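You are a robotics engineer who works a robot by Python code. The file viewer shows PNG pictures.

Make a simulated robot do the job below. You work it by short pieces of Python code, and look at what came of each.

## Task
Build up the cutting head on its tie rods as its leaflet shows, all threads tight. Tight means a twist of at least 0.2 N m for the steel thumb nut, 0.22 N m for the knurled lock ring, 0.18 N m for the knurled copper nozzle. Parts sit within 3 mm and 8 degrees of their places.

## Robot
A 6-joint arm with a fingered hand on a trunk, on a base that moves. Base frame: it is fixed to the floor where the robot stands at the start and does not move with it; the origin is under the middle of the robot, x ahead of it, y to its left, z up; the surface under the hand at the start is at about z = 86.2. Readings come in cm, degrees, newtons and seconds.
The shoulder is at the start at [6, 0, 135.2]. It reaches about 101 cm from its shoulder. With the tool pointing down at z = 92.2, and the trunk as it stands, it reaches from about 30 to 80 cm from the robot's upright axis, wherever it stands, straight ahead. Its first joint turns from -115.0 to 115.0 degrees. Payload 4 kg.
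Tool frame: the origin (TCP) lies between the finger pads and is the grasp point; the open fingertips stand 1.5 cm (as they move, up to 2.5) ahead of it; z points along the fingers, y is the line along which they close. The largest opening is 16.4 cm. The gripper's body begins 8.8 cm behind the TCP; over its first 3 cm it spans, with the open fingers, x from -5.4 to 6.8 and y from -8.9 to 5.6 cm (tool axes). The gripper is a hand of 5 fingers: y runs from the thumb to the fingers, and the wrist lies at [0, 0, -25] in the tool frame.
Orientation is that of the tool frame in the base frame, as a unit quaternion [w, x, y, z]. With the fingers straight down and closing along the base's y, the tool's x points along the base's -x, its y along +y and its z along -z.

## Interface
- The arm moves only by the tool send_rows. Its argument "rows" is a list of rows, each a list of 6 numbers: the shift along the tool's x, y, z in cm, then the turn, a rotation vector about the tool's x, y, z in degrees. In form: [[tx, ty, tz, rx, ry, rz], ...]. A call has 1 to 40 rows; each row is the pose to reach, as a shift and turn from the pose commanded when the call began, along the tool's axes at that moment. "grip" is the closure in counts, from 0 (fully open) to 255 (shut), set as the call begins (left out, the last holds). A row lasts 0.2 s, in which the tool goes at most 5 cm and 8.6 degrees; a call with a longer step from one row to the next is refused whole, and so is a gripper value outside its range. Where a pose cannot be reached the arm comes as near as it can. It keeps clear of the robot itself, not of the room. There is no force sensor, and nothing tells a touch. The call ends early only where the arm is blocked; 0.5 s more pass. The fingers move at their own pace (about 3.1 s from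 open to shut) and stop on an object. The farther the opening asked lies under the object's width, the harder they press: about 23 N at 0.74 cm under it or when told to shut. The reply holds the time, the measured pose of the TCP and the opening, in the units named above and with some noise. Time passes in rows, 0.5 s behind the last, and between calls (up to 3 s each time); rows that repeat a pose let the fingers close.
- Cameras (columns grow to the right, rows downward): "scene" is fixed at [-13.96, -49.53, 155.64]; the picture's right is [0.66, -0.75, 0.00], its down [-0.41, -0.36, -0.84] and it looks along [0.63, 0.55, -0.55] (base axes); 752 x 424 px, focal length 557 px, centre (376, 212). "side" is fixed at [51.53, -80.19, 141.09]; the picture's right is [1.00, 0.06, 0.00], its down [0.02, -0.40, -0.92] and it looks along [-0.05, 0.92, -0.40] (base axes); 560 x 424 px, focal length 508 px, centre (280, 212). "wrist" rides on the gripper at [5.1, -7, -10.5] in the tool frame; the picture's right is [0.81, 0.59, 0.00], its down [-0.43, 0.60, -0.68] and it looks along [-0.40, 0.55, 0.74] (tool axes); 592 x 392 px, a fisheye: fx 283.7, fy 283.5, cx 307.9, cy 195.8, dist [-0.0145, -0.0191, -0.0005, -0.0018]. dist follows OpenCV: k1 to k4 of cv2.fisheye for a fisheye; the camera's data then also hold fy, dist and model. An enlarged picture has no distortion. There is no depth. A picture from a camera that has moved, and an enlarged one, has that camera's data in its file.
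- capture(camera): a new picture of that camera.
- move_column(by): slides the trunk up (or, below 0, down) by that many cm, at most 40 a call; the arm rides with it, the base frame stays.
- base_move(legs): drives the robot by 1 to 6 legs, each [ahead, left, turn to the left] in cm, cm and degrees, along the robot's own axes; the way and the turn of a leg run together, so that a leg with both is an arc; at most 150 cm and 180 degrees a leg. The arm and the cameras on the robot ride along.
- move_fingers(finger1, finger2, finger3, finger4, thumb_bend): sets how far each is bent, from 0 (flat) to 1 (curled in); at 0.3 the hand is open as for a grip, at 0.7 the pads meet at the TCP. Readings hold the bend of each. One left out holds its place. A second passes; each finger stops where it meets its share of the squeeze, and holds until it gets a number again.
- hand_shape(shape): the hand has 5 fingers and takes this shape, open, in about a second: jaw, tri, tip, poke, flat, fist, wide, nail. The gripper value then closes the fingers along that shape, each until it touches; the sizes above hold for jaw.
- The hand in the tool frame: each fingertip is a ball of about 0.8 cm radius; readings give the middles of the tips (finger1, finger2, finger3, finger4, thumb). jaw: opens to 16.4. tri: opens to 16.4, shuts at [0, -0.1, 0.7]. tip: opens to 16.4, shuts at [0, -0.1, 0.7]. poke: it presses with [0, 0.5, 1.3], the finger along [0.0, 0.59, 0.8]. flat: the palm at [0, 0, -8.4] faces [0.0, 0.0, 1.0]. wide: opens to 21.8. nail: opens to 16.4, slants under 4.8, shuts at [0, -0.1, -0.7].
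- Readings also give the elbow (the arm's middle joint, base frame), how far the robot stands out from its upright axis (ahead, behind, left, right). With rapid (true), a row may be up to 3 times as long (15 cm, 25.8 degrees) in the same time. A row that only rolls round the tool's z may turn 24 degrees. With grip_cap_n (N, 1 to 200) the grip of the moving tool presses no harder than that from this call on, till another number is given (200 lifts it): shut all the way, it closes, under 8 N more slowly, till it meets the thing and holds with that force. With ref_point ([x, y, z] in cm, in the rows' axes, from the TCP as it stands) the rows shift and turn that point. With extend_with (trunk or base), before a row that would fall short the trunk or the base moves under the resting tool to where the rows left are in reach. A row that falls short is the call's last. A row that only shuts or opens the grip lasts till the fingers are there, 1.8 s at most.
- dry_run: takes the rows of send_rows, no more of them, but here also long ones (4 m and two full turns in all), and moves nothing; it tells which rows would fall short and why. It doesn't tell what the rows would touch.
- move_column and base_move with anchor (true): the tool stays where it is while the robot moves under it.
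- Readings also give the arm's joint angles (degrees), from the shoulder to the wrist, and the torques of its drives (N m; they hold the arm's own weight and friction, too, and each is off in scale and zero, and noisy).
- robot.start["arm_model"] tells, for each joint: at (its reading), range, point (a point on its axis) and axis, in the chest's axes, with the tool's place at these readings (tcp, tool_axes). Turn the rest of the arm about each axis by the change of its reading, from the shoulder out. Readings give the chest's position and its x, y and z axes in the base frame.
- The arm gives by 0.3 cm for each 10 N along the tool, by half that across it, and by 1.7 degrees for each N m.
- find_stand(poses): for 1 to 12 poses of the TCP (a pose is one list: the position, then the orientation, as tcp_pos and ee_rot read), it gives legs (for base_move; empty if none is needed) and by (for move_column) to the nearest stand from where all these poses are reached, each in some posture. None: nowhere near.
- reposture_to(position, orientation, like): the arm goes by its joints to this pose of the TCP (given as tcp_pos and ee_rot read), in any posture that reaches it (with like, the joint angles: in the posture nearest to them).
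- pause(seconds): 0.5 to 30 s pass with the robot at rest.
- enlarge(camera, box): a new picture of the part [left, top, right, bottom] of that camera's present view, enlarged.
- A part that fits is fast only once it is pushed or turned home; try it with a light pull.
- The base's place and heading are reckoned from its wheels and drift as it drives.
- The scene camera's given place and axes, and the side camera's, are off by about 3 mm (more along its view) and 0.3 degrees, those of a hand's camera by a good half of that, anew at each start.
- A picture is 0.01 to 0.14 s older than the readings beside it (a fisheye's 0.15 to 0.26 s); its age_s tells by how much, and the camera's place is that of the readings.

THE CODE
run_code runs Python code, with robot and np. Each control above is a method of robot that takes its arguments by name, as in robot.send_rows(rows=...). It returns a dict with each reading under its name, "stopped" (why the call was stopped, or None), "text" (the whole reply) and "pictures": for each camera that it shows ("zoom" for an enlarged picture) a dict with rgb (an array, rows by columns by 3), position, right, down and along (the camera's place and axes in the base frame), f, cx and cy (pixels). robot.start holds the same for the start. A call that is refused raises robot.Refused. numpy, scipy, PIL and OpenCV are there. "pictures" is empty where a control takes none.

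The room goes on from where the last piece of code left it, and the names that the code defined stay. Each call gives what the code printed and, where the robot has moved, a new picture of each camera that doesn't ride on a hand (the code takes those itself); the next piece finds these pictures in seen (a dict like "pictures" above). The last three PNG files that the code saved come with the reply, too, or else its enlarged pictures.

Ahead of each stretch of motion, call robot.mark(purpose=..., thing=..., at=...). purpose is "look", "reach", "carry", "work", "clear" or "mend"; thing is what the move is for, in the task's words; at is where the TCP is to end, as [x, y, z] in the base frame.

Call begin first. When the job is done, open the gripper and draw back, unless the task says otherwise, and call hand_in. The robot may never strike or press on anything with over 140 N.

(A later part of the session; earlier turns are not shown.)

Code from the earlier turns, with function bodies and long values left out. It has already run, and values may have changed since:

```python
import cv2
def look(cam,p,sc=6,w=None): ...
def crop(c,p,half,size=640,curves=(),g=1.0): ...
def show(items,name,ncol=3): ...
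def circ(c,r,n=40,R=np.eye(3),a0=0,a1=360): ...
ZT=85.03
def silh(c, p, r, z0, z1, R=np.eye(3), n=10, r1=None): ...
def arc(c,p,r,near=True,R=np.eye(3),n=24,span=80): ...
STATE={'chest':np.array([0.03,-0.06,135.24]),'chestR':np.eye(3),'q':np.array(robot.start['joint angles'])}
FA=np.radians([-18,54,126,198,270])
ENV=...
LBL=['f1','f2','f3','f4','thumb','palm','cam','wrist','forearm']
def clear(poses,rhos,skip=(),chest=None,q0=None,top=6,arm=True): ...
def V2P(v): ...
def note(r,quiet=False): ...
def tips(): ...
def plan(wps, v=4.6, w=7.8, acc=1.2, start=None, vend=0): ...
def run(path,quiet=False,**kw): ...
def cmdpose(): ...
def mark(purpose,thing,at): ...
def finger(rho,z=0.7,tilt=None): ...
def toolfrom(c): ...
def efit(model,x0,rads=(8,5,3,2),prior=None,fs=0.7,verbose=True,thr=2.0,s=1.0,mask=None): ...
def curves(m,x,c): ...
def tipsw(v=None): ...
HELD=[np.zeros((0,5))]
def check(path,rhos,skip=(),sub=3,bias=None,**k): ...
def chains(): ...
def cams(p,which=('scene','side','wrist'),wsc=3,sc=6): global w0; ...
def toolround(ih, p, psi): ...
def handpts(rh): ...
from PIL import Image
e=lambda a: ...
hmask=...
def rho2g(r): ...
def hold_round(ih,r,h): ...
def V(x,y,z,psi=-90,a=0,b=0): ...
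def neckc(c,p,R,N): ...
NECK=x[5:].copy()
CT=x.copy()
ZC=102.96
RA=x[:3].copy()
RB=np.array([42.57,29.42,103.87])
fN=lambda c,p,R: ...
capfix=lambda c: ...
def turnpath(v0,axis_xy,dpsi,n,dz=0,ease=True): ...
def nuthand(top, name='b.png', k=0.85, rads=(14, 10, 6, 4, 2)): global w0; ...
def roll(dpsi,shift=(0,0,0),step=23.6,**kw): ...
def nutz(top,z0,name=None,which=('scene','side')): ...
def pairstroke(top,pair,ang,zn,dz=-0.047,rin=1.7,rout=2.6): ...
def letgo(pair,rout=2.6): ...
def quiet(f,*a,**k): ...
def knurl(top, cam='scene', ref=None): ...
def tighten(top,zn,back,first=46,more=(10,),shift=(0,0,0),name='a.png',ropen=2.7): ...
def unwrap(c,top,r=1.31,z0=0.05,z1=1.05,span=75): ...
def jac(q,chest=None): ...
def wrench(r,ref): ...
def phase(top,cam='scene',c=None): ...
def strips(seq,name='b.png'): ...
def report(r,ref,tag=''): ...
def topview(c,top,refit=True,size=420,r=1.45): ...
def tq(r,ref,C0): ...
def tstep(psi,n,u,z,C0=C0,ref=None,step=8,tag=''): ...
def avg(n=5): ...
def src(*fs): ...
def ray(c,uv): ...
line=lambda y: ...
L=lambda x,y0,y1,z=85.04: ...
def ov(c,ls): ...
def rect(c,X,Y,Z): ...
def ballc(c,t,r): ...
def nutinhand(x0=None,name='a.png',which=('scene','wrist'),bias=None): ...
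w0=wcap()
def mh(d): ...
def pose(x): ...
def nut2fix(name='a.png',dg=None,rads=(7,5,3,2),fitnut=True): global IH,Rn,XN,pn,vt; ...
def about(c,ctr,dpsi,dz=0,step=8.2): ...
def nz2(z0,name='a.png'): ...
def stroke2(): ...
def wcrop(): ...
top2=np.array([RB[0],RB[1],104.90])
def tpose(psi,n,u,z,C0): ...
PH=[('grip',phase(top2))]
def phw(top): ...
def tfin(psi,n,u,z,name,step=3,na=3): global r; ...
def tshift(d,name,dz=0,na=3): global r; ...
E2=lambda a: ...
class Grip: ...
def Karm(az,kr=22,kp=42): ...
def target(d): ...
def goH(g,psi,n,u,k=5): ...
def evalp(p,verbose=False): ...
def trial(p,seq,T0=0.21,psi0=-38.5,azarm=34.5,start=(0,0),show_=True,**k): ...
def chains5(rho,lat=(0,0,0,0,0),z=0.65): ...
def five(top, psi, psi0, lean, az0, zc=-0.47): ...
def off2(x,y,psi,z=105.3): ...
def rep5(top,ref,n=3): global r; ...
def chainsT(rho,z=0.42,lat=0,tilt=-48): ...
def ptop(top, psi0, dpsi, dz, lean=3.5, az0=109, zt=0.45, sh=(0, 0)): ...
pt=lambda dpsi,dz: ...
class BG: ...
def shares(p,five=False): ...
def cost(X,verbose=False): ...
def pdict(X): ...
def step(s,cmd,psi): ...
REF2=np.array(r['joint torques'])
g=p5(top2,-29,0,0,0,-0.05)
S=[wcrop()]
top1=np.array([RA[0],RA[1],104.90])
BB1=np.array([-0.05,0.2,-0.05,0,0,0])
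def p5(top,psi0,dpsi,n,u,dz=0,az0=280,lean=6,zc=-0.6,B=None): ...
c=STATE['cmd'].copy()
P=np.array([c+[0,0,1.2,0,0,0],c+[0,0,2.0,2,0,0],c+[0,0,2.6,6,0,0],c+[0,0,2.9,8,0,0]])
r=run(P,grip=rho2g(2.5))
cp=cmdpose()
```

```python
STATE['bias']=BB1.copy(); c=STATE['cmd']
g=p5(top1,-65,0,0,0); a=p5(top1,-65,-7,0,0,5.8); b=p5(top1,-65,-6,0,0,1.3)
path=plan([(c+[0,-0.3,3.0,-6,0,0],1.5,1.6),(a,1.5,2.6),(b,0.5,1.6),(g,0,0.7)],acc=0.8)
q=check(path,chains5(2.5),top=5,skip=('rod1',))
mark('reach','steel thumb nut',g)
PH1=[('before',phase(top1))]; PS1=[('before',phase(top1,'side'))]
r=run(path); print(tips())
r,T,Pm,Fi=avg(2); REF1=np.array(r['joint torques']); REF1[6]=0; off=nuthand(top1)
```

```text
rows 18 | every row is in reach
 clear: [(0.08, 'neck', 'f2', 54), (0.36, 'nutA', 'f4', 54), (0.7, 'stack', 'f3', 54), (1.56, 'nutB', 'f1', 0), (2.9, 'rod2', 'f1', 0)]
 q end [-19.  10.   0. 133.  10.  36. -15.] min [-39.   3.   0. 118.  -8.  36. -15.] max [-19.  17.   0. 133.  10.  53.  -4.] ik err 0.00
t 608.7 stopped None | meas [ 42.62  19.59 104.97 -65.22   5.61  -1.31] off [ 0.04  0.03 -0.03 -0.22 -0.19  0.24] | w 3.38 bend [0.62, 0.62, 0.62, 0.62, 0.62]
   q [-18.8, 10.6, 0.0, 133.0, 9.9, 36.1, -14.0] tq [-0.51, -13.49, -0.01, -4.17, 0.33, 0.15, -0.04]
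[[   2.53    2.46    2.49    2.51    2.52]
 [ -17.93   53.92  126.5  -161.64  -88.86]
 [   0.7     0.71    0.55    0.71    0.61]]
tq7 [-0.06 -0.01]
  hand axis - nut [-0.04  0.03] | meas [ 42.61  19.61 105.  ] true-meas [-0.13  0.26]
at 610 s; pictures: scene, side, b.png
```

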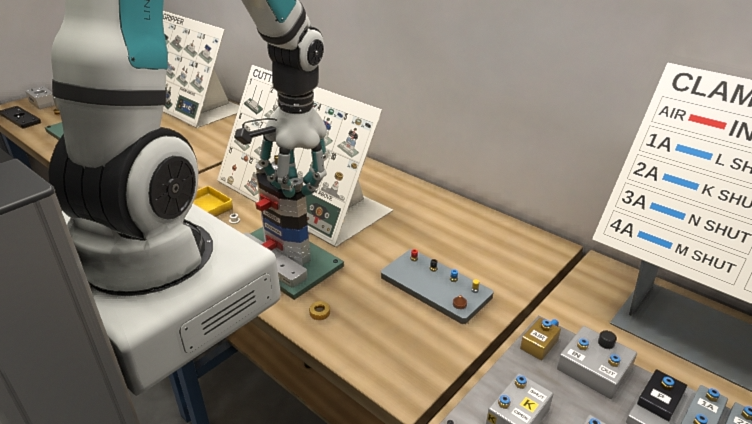

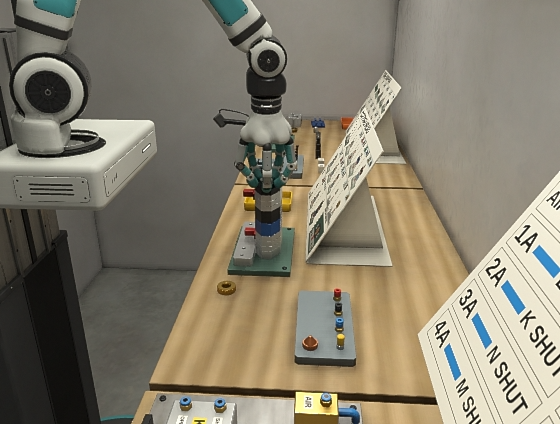

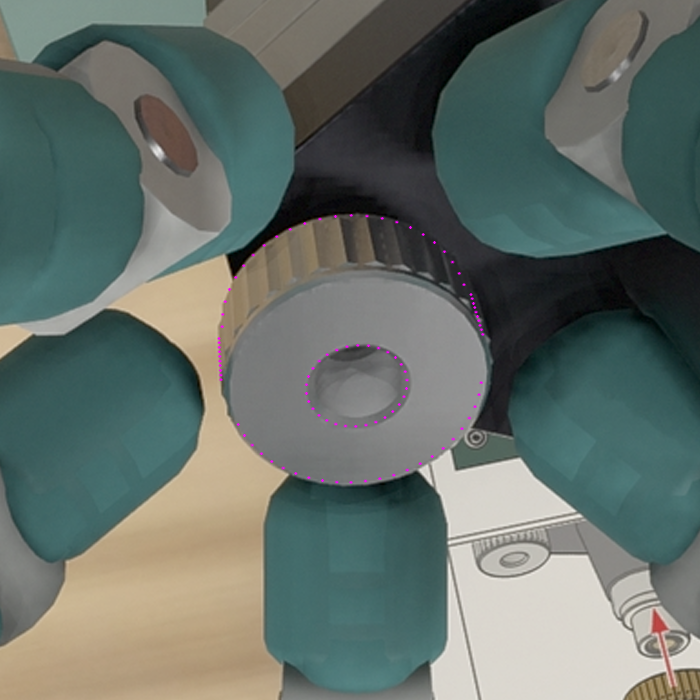

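```python
mark('work','steel thumb nut',g)
def lags(r):
    F=np.array(r['fingertips']); return ((np.array([-18,54,126,-162,-90])-np.degrees(np.arctan2(F[:,1],F[:,0]))+180)%360-180)
def buildup(ref,goal,nmax=6):
    global r
    T=[r['joint torques'][6]-ref[6]]
    for i in range(nmax):
        r=robot.pause(seconds=0.5); note(r,True); report(r,ref); T.append(r['joint torques'][6]-ref[6])
        rho=np.hypot(*np.array(r['fingertips'])[:,:2].T)
        if (T[-1]+T[-2])/2>=goal or lags(r)[:4].mean()<-1 or rho.min()<rho.mean()-0.45: break
    return np.round(T,2)
g=p5(top1,-65,0,0,0)+[0.03,-0.05,0,0,0,0]; D=np.array([0.03,-0.05,0,0,0,0])
r=run([g]*8,grip=255,quiet=True); report(r,REF1,'grip')
P=np.array([p5(top1,-65,-6,0.1,0),p5(top1,-65,-12,0.2,0),p5(top1,-65,-18,0.3,0)])+D
r=run(P,quiet=True); report(r,REF1)
print(buildup(REF1,0.275))
PH1.append(('held',phase(top1)))
P=np.array([p5(top1,-65,-18,0.15,0),p5(top1,-65,-15,0.05,0),p5(top1,-65,-10,0,0,0.1)])+D
r=run(P,grip=rho2g(2.5),quiet=True); report(r,REF1,'open'); cp=cmdpose(); print(cp,STATE['cmd']); STATE['cmd']=cp
PH1.append(('open',phase(top1))); PS1.append(('open',phase(top1,'side'))); strips(PH1+PS1,'c.png')
```

```text
grip 612.4 None psi -65 tq7 -0.02 Mz 0.00 F u -0.1 n -1.8 up 2.9 off [ 0.02  0.1  -0.05] 
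     rho [1.69 1.71 1.8  1.74 1.79] z [0.58 0.69 0.6  0.63 0.54] lag [-2. -1.  3.  1. -0.]
 613.5 None psi -83 tq7 0.20 Mz -0.20 F u -2.6 n 3.9 up 2.2 off [-0.23  0.06 -0.1 ] 
     rho [1.79 1.71 1.69 1.76 1.68] z [0.59 0.61 0.66 0.57 0.61] lag [14. 14.  9. 11.  0.]
 614.0 None psi -83 tq7 0.18 Mz -0.18 F u -2.8 n 3.9 up 3.2 off [-0.22  0.06 -0.11] 
     rho [1.68 1.71 1.69 1.76 1.68] z [0.56 0.61 0.66 0.63 0.61] lag [12. 14.  9.  7.  0.]
 614.5 None psi -83 tq7 0.32 Mz -0.31 F u -3.7 n 3.6 up 2.7 off [-0.22  0.07 -0.1 ] 
     rho [1.6  1.73 1.7  1.72 1.72] z [0.62 0.61 0.55 0.51 0.63] lag [ 4. 10.  5.  5. -1.]
 615.0 None psi -83 tq7 0.25 Mz -0.24 F u -4.8 n 3.9 up 2.7 off [-0.22  0.09 -0.09] 
     rho [1.74 1.68 1.7  1.8  1.72] z [0.63 0.64 0.57 0.6  0.63] lag [ 2.  7. -7.  2. -1.]
[0.2  0.18 0.32 0.25]
open 616.0 None psi -75 tq7 0.04 Mz -0.02 F u -0.9 n 0.2 up 1.1 off [0.02 0.21 0.  ] 
     rho [2.16 2.25 2.15 2.21 2.32] z [0.65 0.58 0.58 0.66 0.63] lag [ 4.  3. -1.  2. -1.]
[ 42.57  19.49 105.12 -75.01   5.79  -1.55] [ 42.6   19.51 105.1  -75.     5.8   -1.55]
at 616 s; pictures: scene, side, c.png
```

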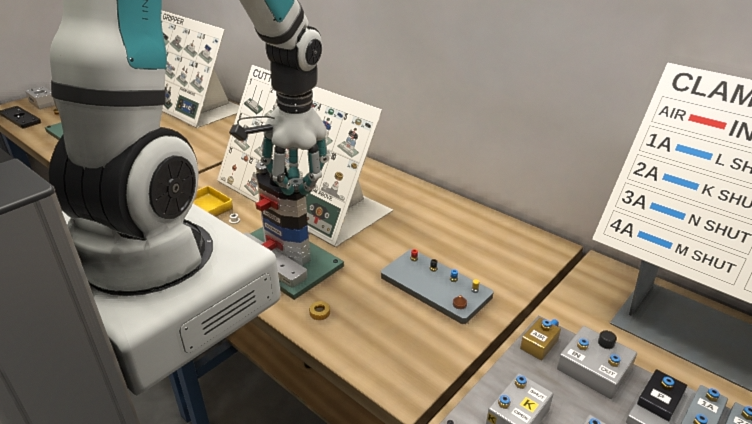

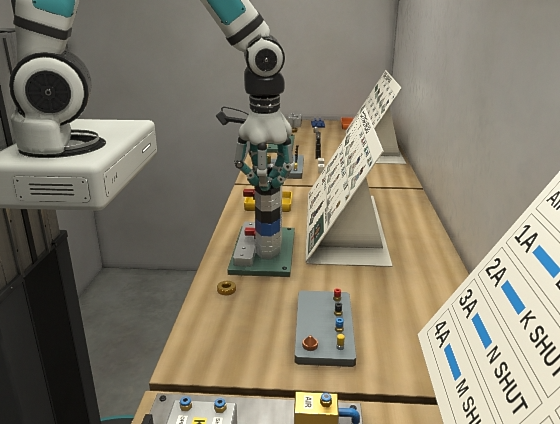

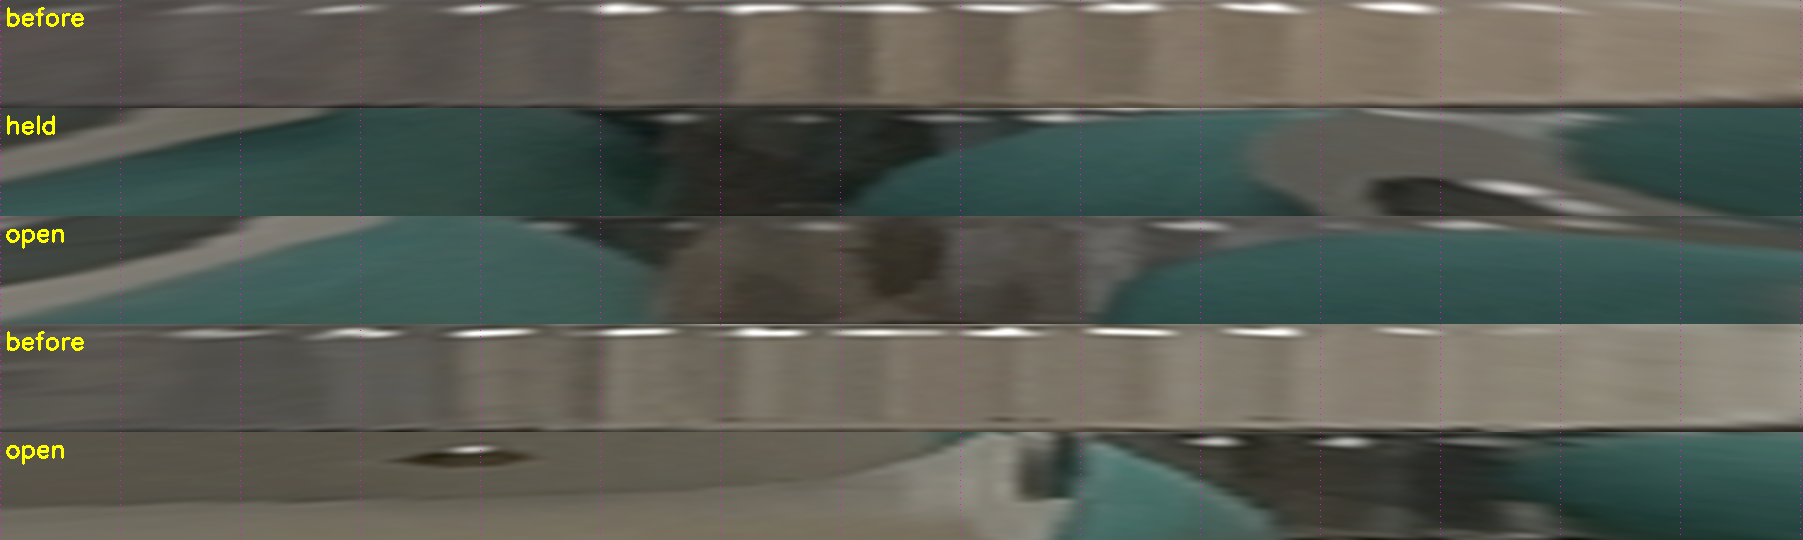

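```python
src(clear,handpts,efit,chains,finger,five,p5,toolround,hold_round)
S=robot.capture(camera='scene')['pictures']['scene']; D=robot.capture(camera='side')['pictures']['side']
Image.fromarray(np.vstack([cv2.resize(S['rgb'],(1504,848),interpolation=cv2.INTER_CUBIC)])).save('a.png')
SLV=np.array([43.42,43.82,86.4])
show([crop(c,SLV-[0,0,0.7],2.2,600,g=0.8) for c in cams(SLV-[0,0,0.7],which=('scene','side'))],'b.png')
import os; print([f for f in os.listdir('.') if f.endswith('.png')])
```

```text
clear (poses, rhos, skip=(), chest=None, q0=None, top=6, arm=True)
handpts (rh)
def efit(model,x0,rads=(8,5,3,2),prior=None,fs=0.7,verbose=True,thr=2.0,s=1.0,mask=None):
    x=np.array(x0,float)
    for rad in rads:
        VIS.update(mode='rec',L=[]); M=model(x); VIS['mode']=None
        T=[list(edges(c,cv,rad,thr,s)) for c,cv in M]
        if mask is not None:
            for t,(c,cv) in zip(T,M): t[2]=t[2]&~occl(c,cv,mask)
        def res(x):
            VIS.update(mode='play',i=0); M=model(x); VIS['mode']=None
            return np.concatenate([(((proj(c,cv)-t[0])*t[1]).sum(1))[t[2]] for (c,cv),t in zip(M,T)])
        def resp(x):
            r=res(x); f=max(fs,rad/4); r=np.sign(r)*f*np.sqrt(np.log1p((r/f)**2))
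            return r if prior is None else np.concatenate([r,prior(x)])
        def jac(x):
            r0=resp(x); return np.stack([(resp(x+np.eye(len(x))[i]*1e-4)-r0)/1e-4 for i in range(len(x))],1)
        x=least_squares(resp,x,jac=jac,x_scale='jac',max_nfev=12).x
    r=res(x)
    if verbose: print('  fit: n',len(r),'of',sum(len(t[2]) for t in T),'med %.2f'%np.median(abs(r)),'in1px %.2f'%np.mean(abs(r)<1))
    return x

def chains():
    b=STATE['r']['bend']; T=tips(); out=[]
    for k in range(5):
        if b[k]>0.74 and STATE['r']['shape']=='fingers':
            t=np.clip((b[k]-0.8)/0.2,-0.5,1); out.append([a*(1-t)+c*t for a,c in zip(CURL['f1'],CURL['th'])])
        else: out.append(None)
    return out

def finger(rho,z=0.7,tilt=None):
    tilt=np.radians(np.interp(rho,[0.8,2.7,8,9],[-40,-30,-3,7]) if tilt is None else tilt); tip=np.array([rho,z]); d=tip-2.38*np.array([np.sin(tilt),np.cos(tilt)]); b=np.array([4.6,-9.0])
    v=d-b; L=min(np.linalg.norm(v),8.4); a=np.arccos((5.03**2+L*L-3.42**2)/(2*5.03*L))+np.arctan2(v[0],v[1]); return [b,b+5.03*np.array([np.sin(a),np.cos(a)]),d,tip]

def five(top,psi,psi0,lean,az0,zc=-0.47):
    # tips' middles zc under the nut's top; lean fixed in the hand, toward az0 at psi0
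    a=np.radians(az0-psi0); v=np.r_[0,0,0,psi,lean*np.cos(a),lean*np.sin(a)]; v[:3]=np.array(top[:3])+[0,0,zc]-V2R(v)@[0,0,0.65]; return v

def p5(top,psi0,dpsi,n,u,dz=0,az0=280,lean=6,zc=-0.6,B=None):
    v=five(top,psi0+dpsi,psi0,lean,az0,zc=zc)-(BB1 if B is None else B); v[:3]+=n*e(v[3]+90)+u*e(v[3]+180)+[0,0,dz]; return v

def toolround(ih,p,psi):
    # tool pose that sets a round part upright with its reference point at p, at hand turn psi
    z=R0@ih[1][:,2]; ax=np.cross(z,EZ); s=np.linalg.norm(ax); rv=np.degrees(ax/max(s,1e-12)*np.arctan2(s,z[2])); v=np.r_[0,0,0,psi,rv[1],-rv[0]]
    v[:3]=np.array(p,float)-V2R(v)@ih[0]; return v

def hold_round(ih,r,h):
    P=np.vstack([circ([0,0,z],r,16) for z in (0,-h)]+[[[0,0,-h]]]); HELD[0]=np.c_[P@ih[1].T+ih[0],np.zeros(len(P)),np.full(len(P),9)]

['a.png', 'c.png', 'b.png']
at 616 s; pictures: a.png, b.png
```

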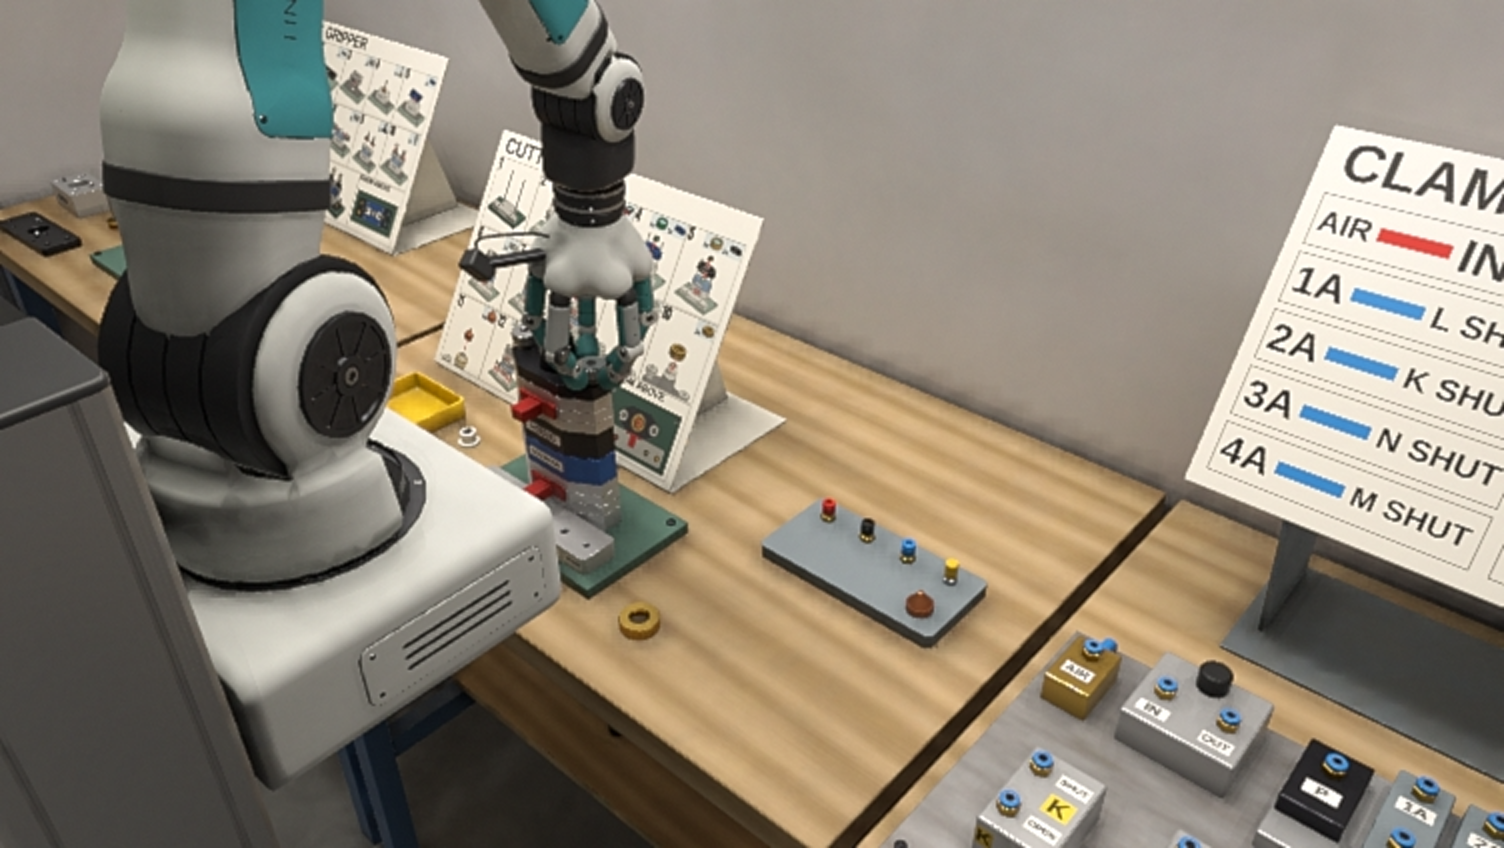

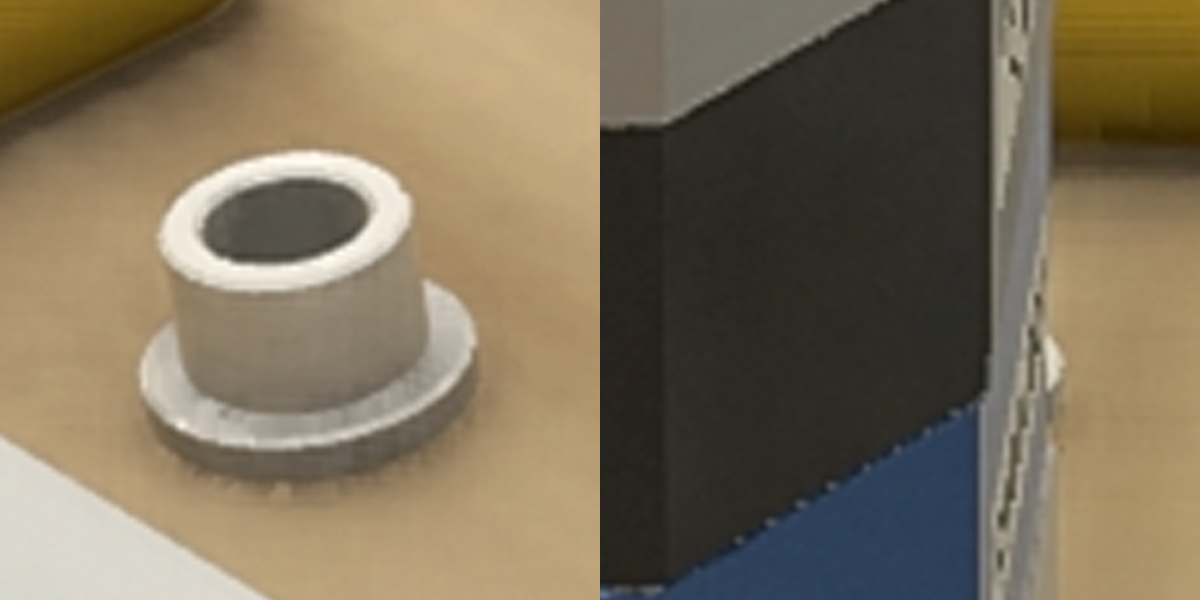

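```python
cs=cams(SLV-[0,0,0.7],which=('scene',))
def slvc(c,p,R=np.eye(3),D=None,flange=True):
    rb,ri,rf,hf,H=SLD if D is None else D; p=np.asarray(p,float); ax=R[:,2]
    out=silh(c,p,rb,-H+hf+0.3,-0.1,R)+[circ(p,rb-0.02,40,R),circ(p,ri,30,R)]
    if flange: out+=[arc(c,p-ax*(H-hf),rf-0.01,True,R,span=115),arc(c,p-ax*H,rf-0.01,True,R),arc(c,p-ax*(H-hf),rb,True,R)]
    return out
def m(x): return [(c,cv) for c in cs for cv in slvc(c,[x[0],x[1],ZT+x[6]],D=x[2:7])]
x=efit(m,[43.42,43.82,0.92,0.6,1.22,0.27,1.36],rads=(8,5,3,2)); print(x)
show([crop(c,SLV-[0,0,0.7],2.0,700,g=0.8,curves=curves(m,x,c)) for c in cs],'b.png')
print(NECK, FA, LBL)
import inspect
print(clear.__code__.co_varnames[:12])
```

```text
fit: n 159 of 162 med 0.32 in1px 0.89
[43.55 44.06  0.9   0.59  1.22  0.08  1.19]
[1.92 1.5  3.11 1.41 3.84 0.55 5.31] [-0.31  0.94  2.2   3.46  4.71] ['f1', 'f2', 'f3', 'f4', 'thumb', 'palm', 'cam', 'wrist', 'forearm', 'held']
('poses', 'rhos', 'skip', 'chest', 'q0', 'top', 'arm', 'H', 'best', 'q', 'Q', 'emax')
at 616 s; pictures: b.png
```

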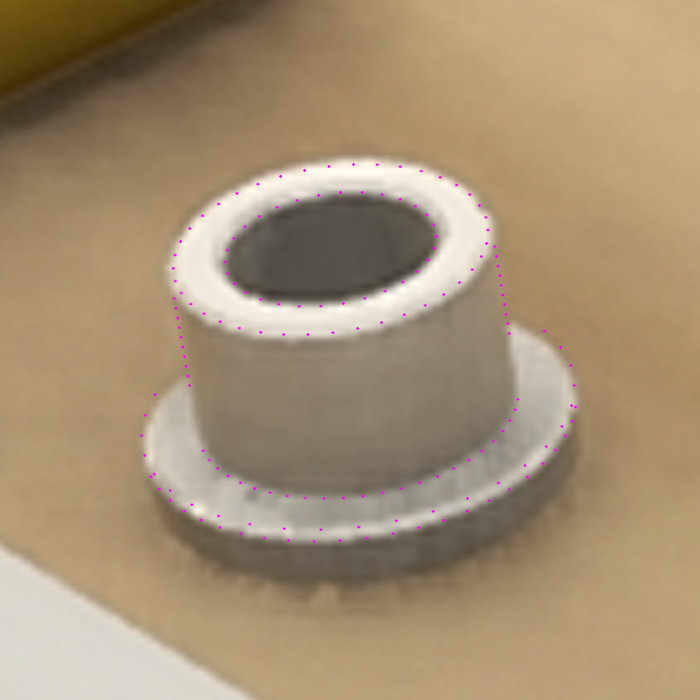

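```python
x=efit(m,[43.39,43.78,0.92,0.59,1.22,0.3,1.41],rads=(3,2,2)); print(x)
show([crop(c,SLV-[0,0,0.7],2.0,700,g=0.8,curves=curves(m,x,c)) for c in cs],'b.png')
for n in ('tray','foot','leaflet','prop','plate','manifold','stack'):
    print(n, ENV[n](np.array([[43.4,43.8,86.]])))
```

```text
fit: n 157 of 162 med 0.35 in1px 0.94
[43.26 43.59  0.9   0.59  1.18  0.46  1.55]
tray [4.2]
foot [7.63]
leaflet [7.65]
prop [7.4]
plate [8.2]
manifold [10.15]
stack [13.28]
at 616 s; pictures: b.png
```

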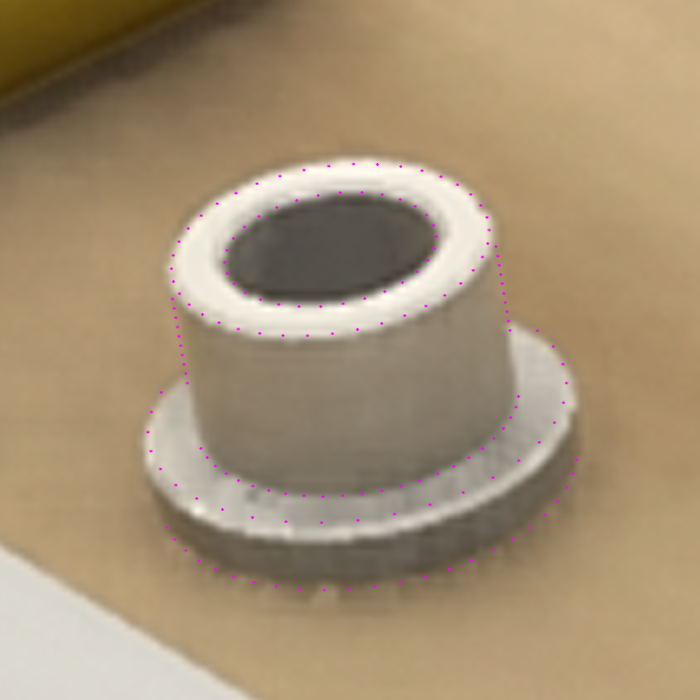

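```python
SLD=[0.9,0.59,1.22,0.3,1.4]; SLV=np.array([43.39,43.79,ZT+1.4]); HELD[0]=np.zeros((0,5))
c=STATE['cmd'].copy()
wp=[(c+[0,0,2.0,2,0,0],0.8,0.9),(V(42.5,19.4,111.8,-73,3,0),2.2,2.5),(V(42.6,41.5,112.5,-75,0,0),7),V(43.45,43.55,92.5,-75,0,0)]
path=plan(wp); print(path.round(1))
check(path,chains5(2.5),skip=('nutA',),top=8)
g=V(43.45,43.55,ZT+1.15+0.65,-75,0,0)
check(plan([g],start=wp[-1]),chains5(2.5),skip=('nutA','neck','nutB'),top=8) if False else print(clear([V2P(g+BB1)],chains5(2.5),(),top=8))
```

```text
[[ 42.6  19.5 105.7 -74.4   5.8  -1.5]
 [ 42.6  19.5 106.6 -73.5   5.8  -1.5]
 [ 42.6  19.5 108.4 -73.    5.   -1.1]
 [ 42.5  19.7 110.9 -73.    3.5  -0.3]
 [ 42.5  23.  111.9 -73.3   2.5   0. ]
 [ 42.5  27.4 112.1 -73.7   1.9   0. ]
 [ 42.6  31.9 112.2 -74.1   1.3   0. ]
 [ 42.6  36.4 112.2 -74.5   0.7   0. ]
 [ 42.7  40.4 110.3 -74.9   0.2   0. ]
 [ 42.9  42.1 106.2 -75.    0.    0. ]
 [ 43.1  42.6 101.8 -75.    0.    0. ]
 [ 43.2  43.   97.8 -75.    0.    0. ]
 [ 43.3  43.3  94.9 -75.    0.    0. ]
 [ 43.4  43.5  93.1 -75.    0.    0. ]
 [ 43.4  43.6  92.5 -75.    0.    0. ]]
 rows 15 | every row is in reach
 clear: [(0.4, 'neck', 'f1', 0), (0.87, 'stack', 'f2', 0), (1.37, 'rod1', 'f3', 0), (3.47, 'drawerB', 'f1', 0), (3.74, 'tray', 'f1', 45), (4.0, 'sleeve', 'f4', 45), (5.04, 'nutB', 'f1', 0), (5.96, 'table', 'f1', 45)]
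 q end [-47.  43.   0. 103.   0.  33.  32.] min [-47.   3.   0. 103.   0.  33.  -5.] max [-19.  43.   0. 134.  10.  51.  32.] ik err 0.00
 clear: [(-0.59, 'sleeve', 'f4', 0), (0.17, 'tray', 'f1', 0), (0.29, 'table', 'f1', 0), (3.62, 'leaflet', 'f3', 0), (3.63, 'plate', 'f4', 0), (3.94, 'prop', 'f3', 0), (4.02, 'foot', 'f3', 0), (4.42, 'manifold', 'f4', 0)]
 q end [-47.  51.   0. 101.   0.  29.  32.] min [-47.  51.   0. 101.   0.  29.  32.] max [-47.  51.   0. 101.   0.  29.  32.] ik err 0.00
[-47.13  50.7    0.   100.56   0.11  28.67  32.08]
at 616 s; pictures: scene, side
```

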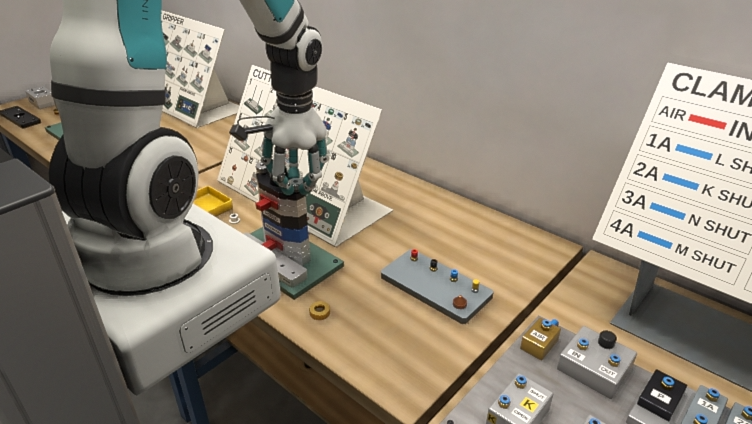

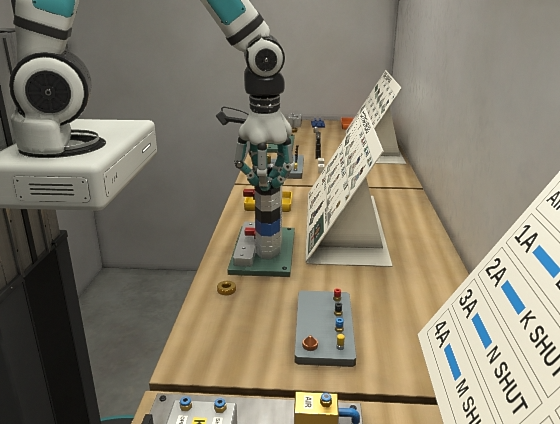

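```python
c=STATE['cmd'].copy()
wp=[(c+[0,0,2.0,2,0,0],0.8,0.9),(V(42.5,19.4,112.0,-72,3,0),2.0,2.5),(V(42.6,42.0,112.5,-72,0,0),7),V(43.45,43.55,91.0,-72,0,0)]
path=plan(wp)
mark('reach','ceramic sleeve',[43.4,43.8,86.9])
r=run(path,grip=rho2g(2.3))
cs=cams(SLV-[0,0,0.7],which=('scene','wrist'),wsc=3)
Image.fromarray(cv2.resize(w0['rgb'],(1184,784),interpolation=cv2.INTER_CUBIC)).save('a.png')
show([crop(c,SLV+[0,0,1.5],5,700,g=0.8,curves=slvc(c,SLV)) for c in cs],'b.png')
```

```text
t 619.8 stopped None | meas [ 43.35  43.45  90.87 -72.02   0.03   0.16] off [-0.1  -0.1  -0.13 -0.02  0.03  0.16] | w 3.01 bend [0.63, 0.63, 0.63, 0.63, 0.63]
   q [-47.0, 45.0, 0.0, 103.0, 0.2, 31.9, 28.9] tq [0.12, -22.45, -0.05, -3.54, 0.36, -0.08, -0.01]
at 620 s; pictures: scene, side, a.png, b.png
```

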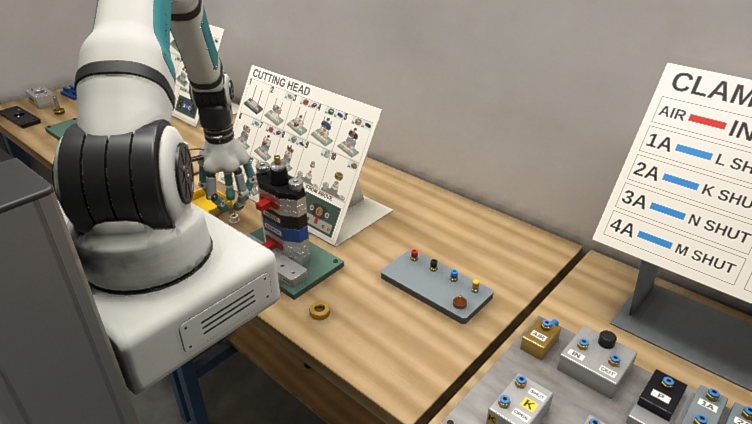

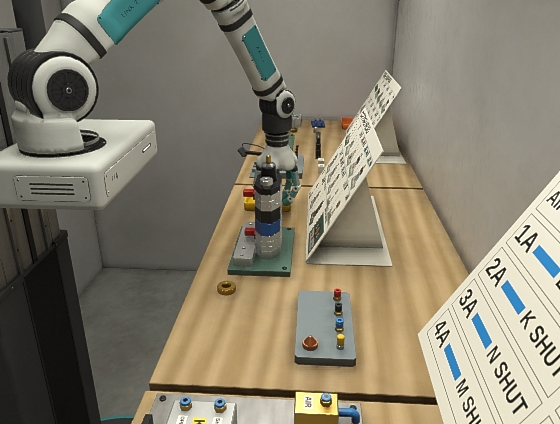

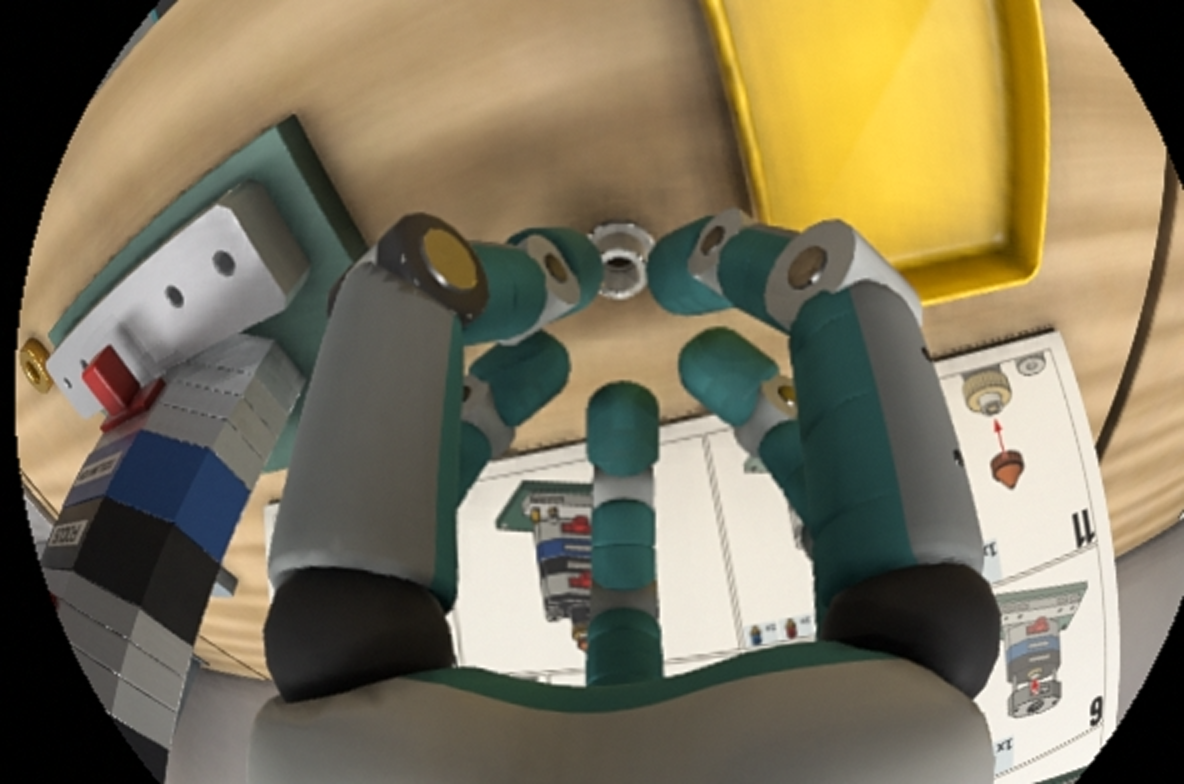

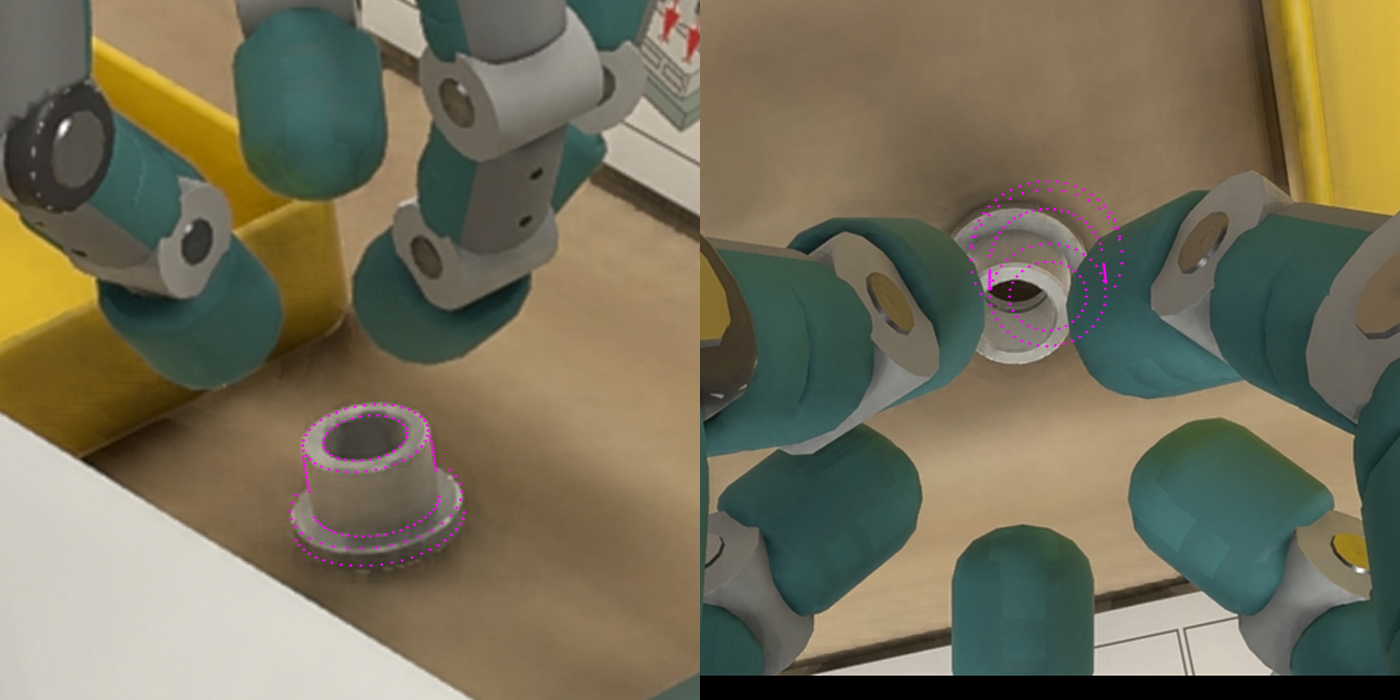

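```python
cw=look('wrist',SLV-[0,0,0.7],sc=5,w=w0); v0=toolfrom(w0); print('tool from cam',v0)
def m(x): return [(cw,cv) for cv in slvc(cw,x[:3])]
x=efit(m,[43.3,43.3,SLV[2]],rads=(20,12,6,3,2),mask=hmask(v0,1.0),prior=lambda x:[(x[2]-SLV[2])/0.02]); print(x,'sleeve - hand',x[:2]-v0[:2])
XS=x.copy()
show([crop(cw,x[:3]-[0,0,0.7],2.2,700,g=0.8,curves=curves(m,x,cw))],'b.png')
z=robot.enlarge(camera='scene',box=[215,110,375,235])['pictures']['zoom']; Image.fromarray(z['rgb']).resize((1280,int(1280*z['rgb'].shape[0]/z['rgb'].shape[1])),Image.BICUBIC).save('a.png')
z=robot.enlarge(camera='wrist',box=[450,160,570,260])['pictures']['zoom']; Image.fromarray(z['rgb'][::-1,::-1]).resize((900,int(900*z['rgb'].shape[0]/z['rgb'].shape[1])),Image.BICUBIC).save('c.png')
```

```text
tool from cam [ 43.41  43.38  90.73 -72.09  -0.05   0.2 ]
  fit: n 79 of 162 med 0.60 in1px 0.76
[43.52 43.23 86.44] sleeve - hand [ 0.11 -0.15]
at 620 s; pictures: b.png, a.png, c.png
```

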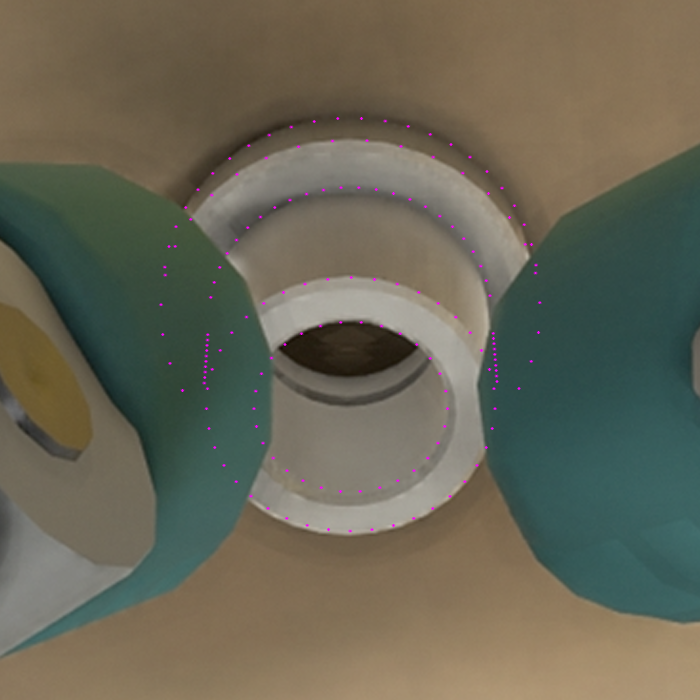

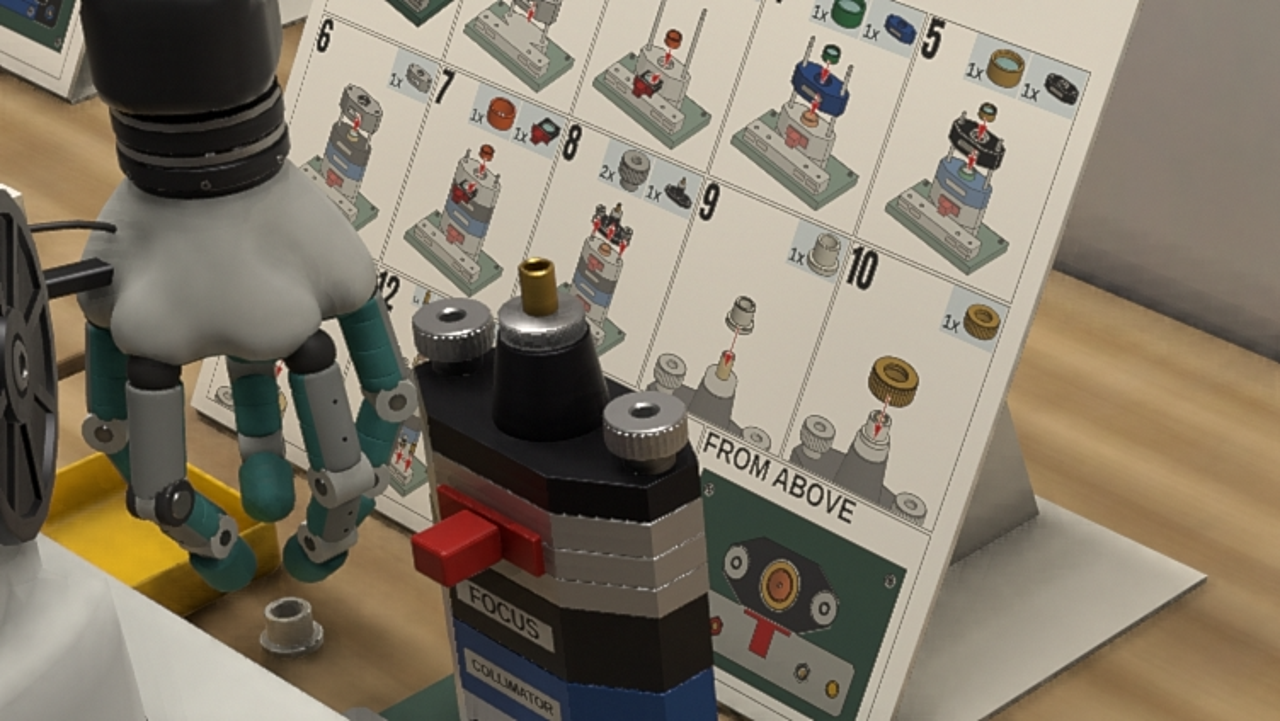

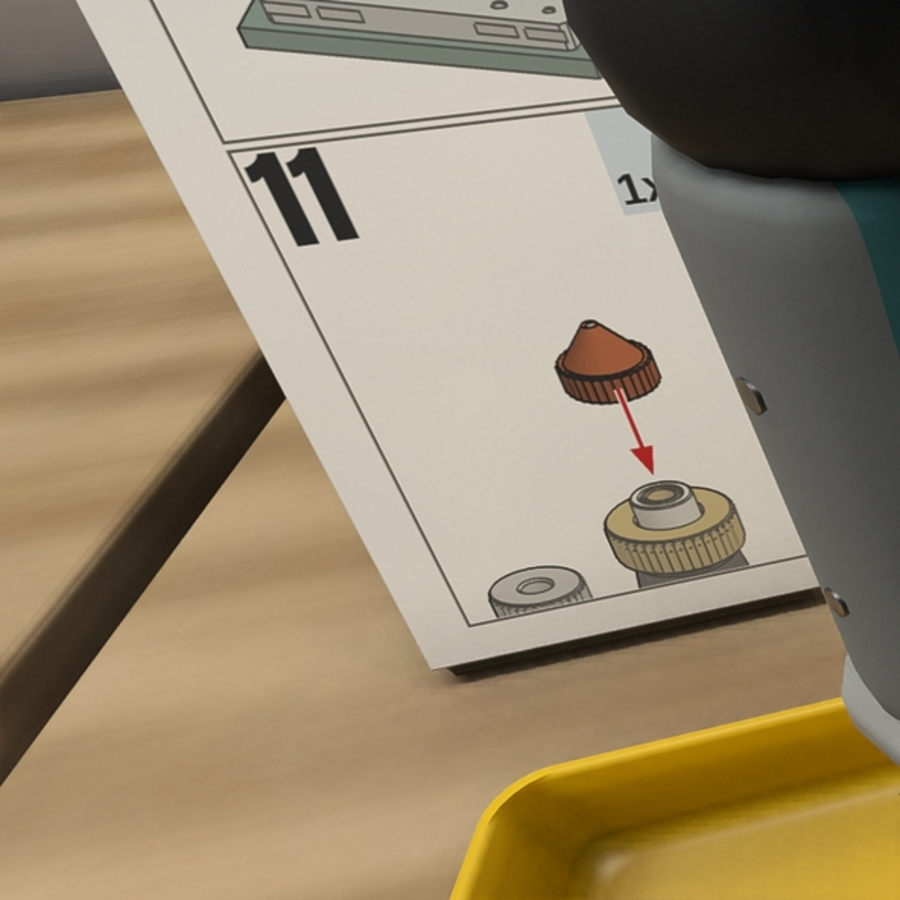

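```python
SLD=[0.91,0.63,1.22,0.3,1.4]
pT=np.r_[CT[:2],ZC]
cs=cams(pT+[0,0,4.2],which=('scene','side'))
def m(x): return [(c,cv) for c in cs for cv in neckc(c,x[:3],np.eye(3),[1.92,1.5,3.11,1.41,3.84,0.56,x[3]])[2:]]
x=efit(m,np.r_[pT,5.36],rads=(5,3,2)); print(x.round(3)); NK=x.copy()
show([crop(c,pT+[0,0,3.8],2.6,700,g=0.8,curves=curves(m,x,c)) for c in cs],'a.png')
c=STATE['cmd'].copy(); g=V(c[0]+0.11,c[1]-0.15,86.98,-72,0,0)
print(clear([V2P(g+[-0.17,0.39,-0.2,0,0,0])],chains5(2.3),('sleeve',),top=4))
```

```text
fit: n 290 of 320 med 0.47 in1px 0.79
[ 42.59  24.62 102.96   5.33]
 clear: [(0.29, 'table', 'f1', 0), (0.32, 'tray', 'f1', 0), (3.65, 'leaflet', 'f3', 0), (3.77, 'plate', 'f4', 0)]
 q end [-47.  51.   0. 100.   0.  29.  29.] min [-47.  51.   0. 100.   0.  29.  29.] max [-47.  51.   0. 100.   0.  29.  29.] ik err 0.00
[-47.2   50.83   0.   100.4    0.18  28.65  29.09]
at 620 s; pictures: a.png
```

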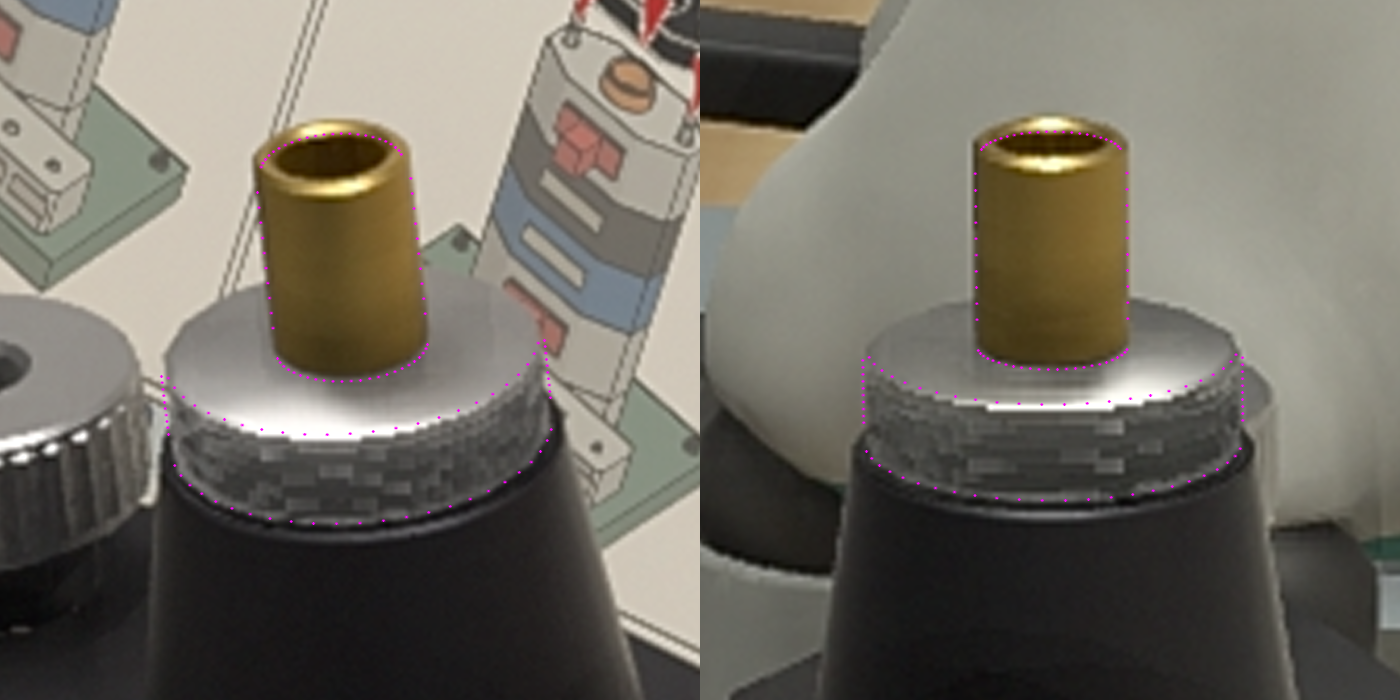

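```python
mark('reach','ceramic sleeve',[43.4,43.8,86.8])
r=run(plan([g],v=1.5,acc=0.8))
print(tipsw().round(2))
r=run([g]*5,grip=255,grip_cap_n=8)
F=np.array(r['fingertips']); print(F, np.hypot(F[:,0],F[:,1]).round(2))
show([wcrop()]+[crop(c,SLV-[0,0,0.4],3.0,600,g=0.8) for c in cams(SLV,which=('scene',))],'a.png')
```

```text
t 621.3 stopped None | meas [ 43.53  43.28  86.89 -72.02   0.03   0.16] off [-0.03 -0.12 -0.09 -0.02  0.03  0.16] | w 3.01 bend [0.63, 0.63, 0.63, 0.63, 0.63]
   q [-46.8, 50.4, 0.0, 100.9, 0.2, 28.8, 28.7] tq [-0.39, -23.16, 0.16, -3.75, 0.17, -0.08, 0.06]
[[42.16 45.52 86.29]
 [44.87 45.36 86.39]
 [45.74 42.82 86.3 ]
 [43.49 41.3  86.36]
 [41.29 42.79 86.28]]
t 623.0 stopped None | meas [ 43.52  43.29  86.89 -72.02   0.03   0.16] off [-0.04 -0.11 -0.09 -0.02  0.03  0.16] | w 1.18 bend [0.68, 0.66, 0.67, 0.67, 0.67]
   q [-46.8, 50.3, 0.0, 100.9, 0.2, 28.8, 28.7] tq [-0.3, -24.17, 0.27, -3.21, 0.24, 0.01, -0.02]
[[ 1.29 -0.4   0.55]
 [ 0.92  1.19  0.61]
 [-0.94  1.14  0.66]
 [-1.28 -0.33  0.74]
 [ 0.05 -1.29  0.79]] [1.35 1.5  1.48 1.32 1.29]
at 623 s; pictures: scene, side, a.png
```

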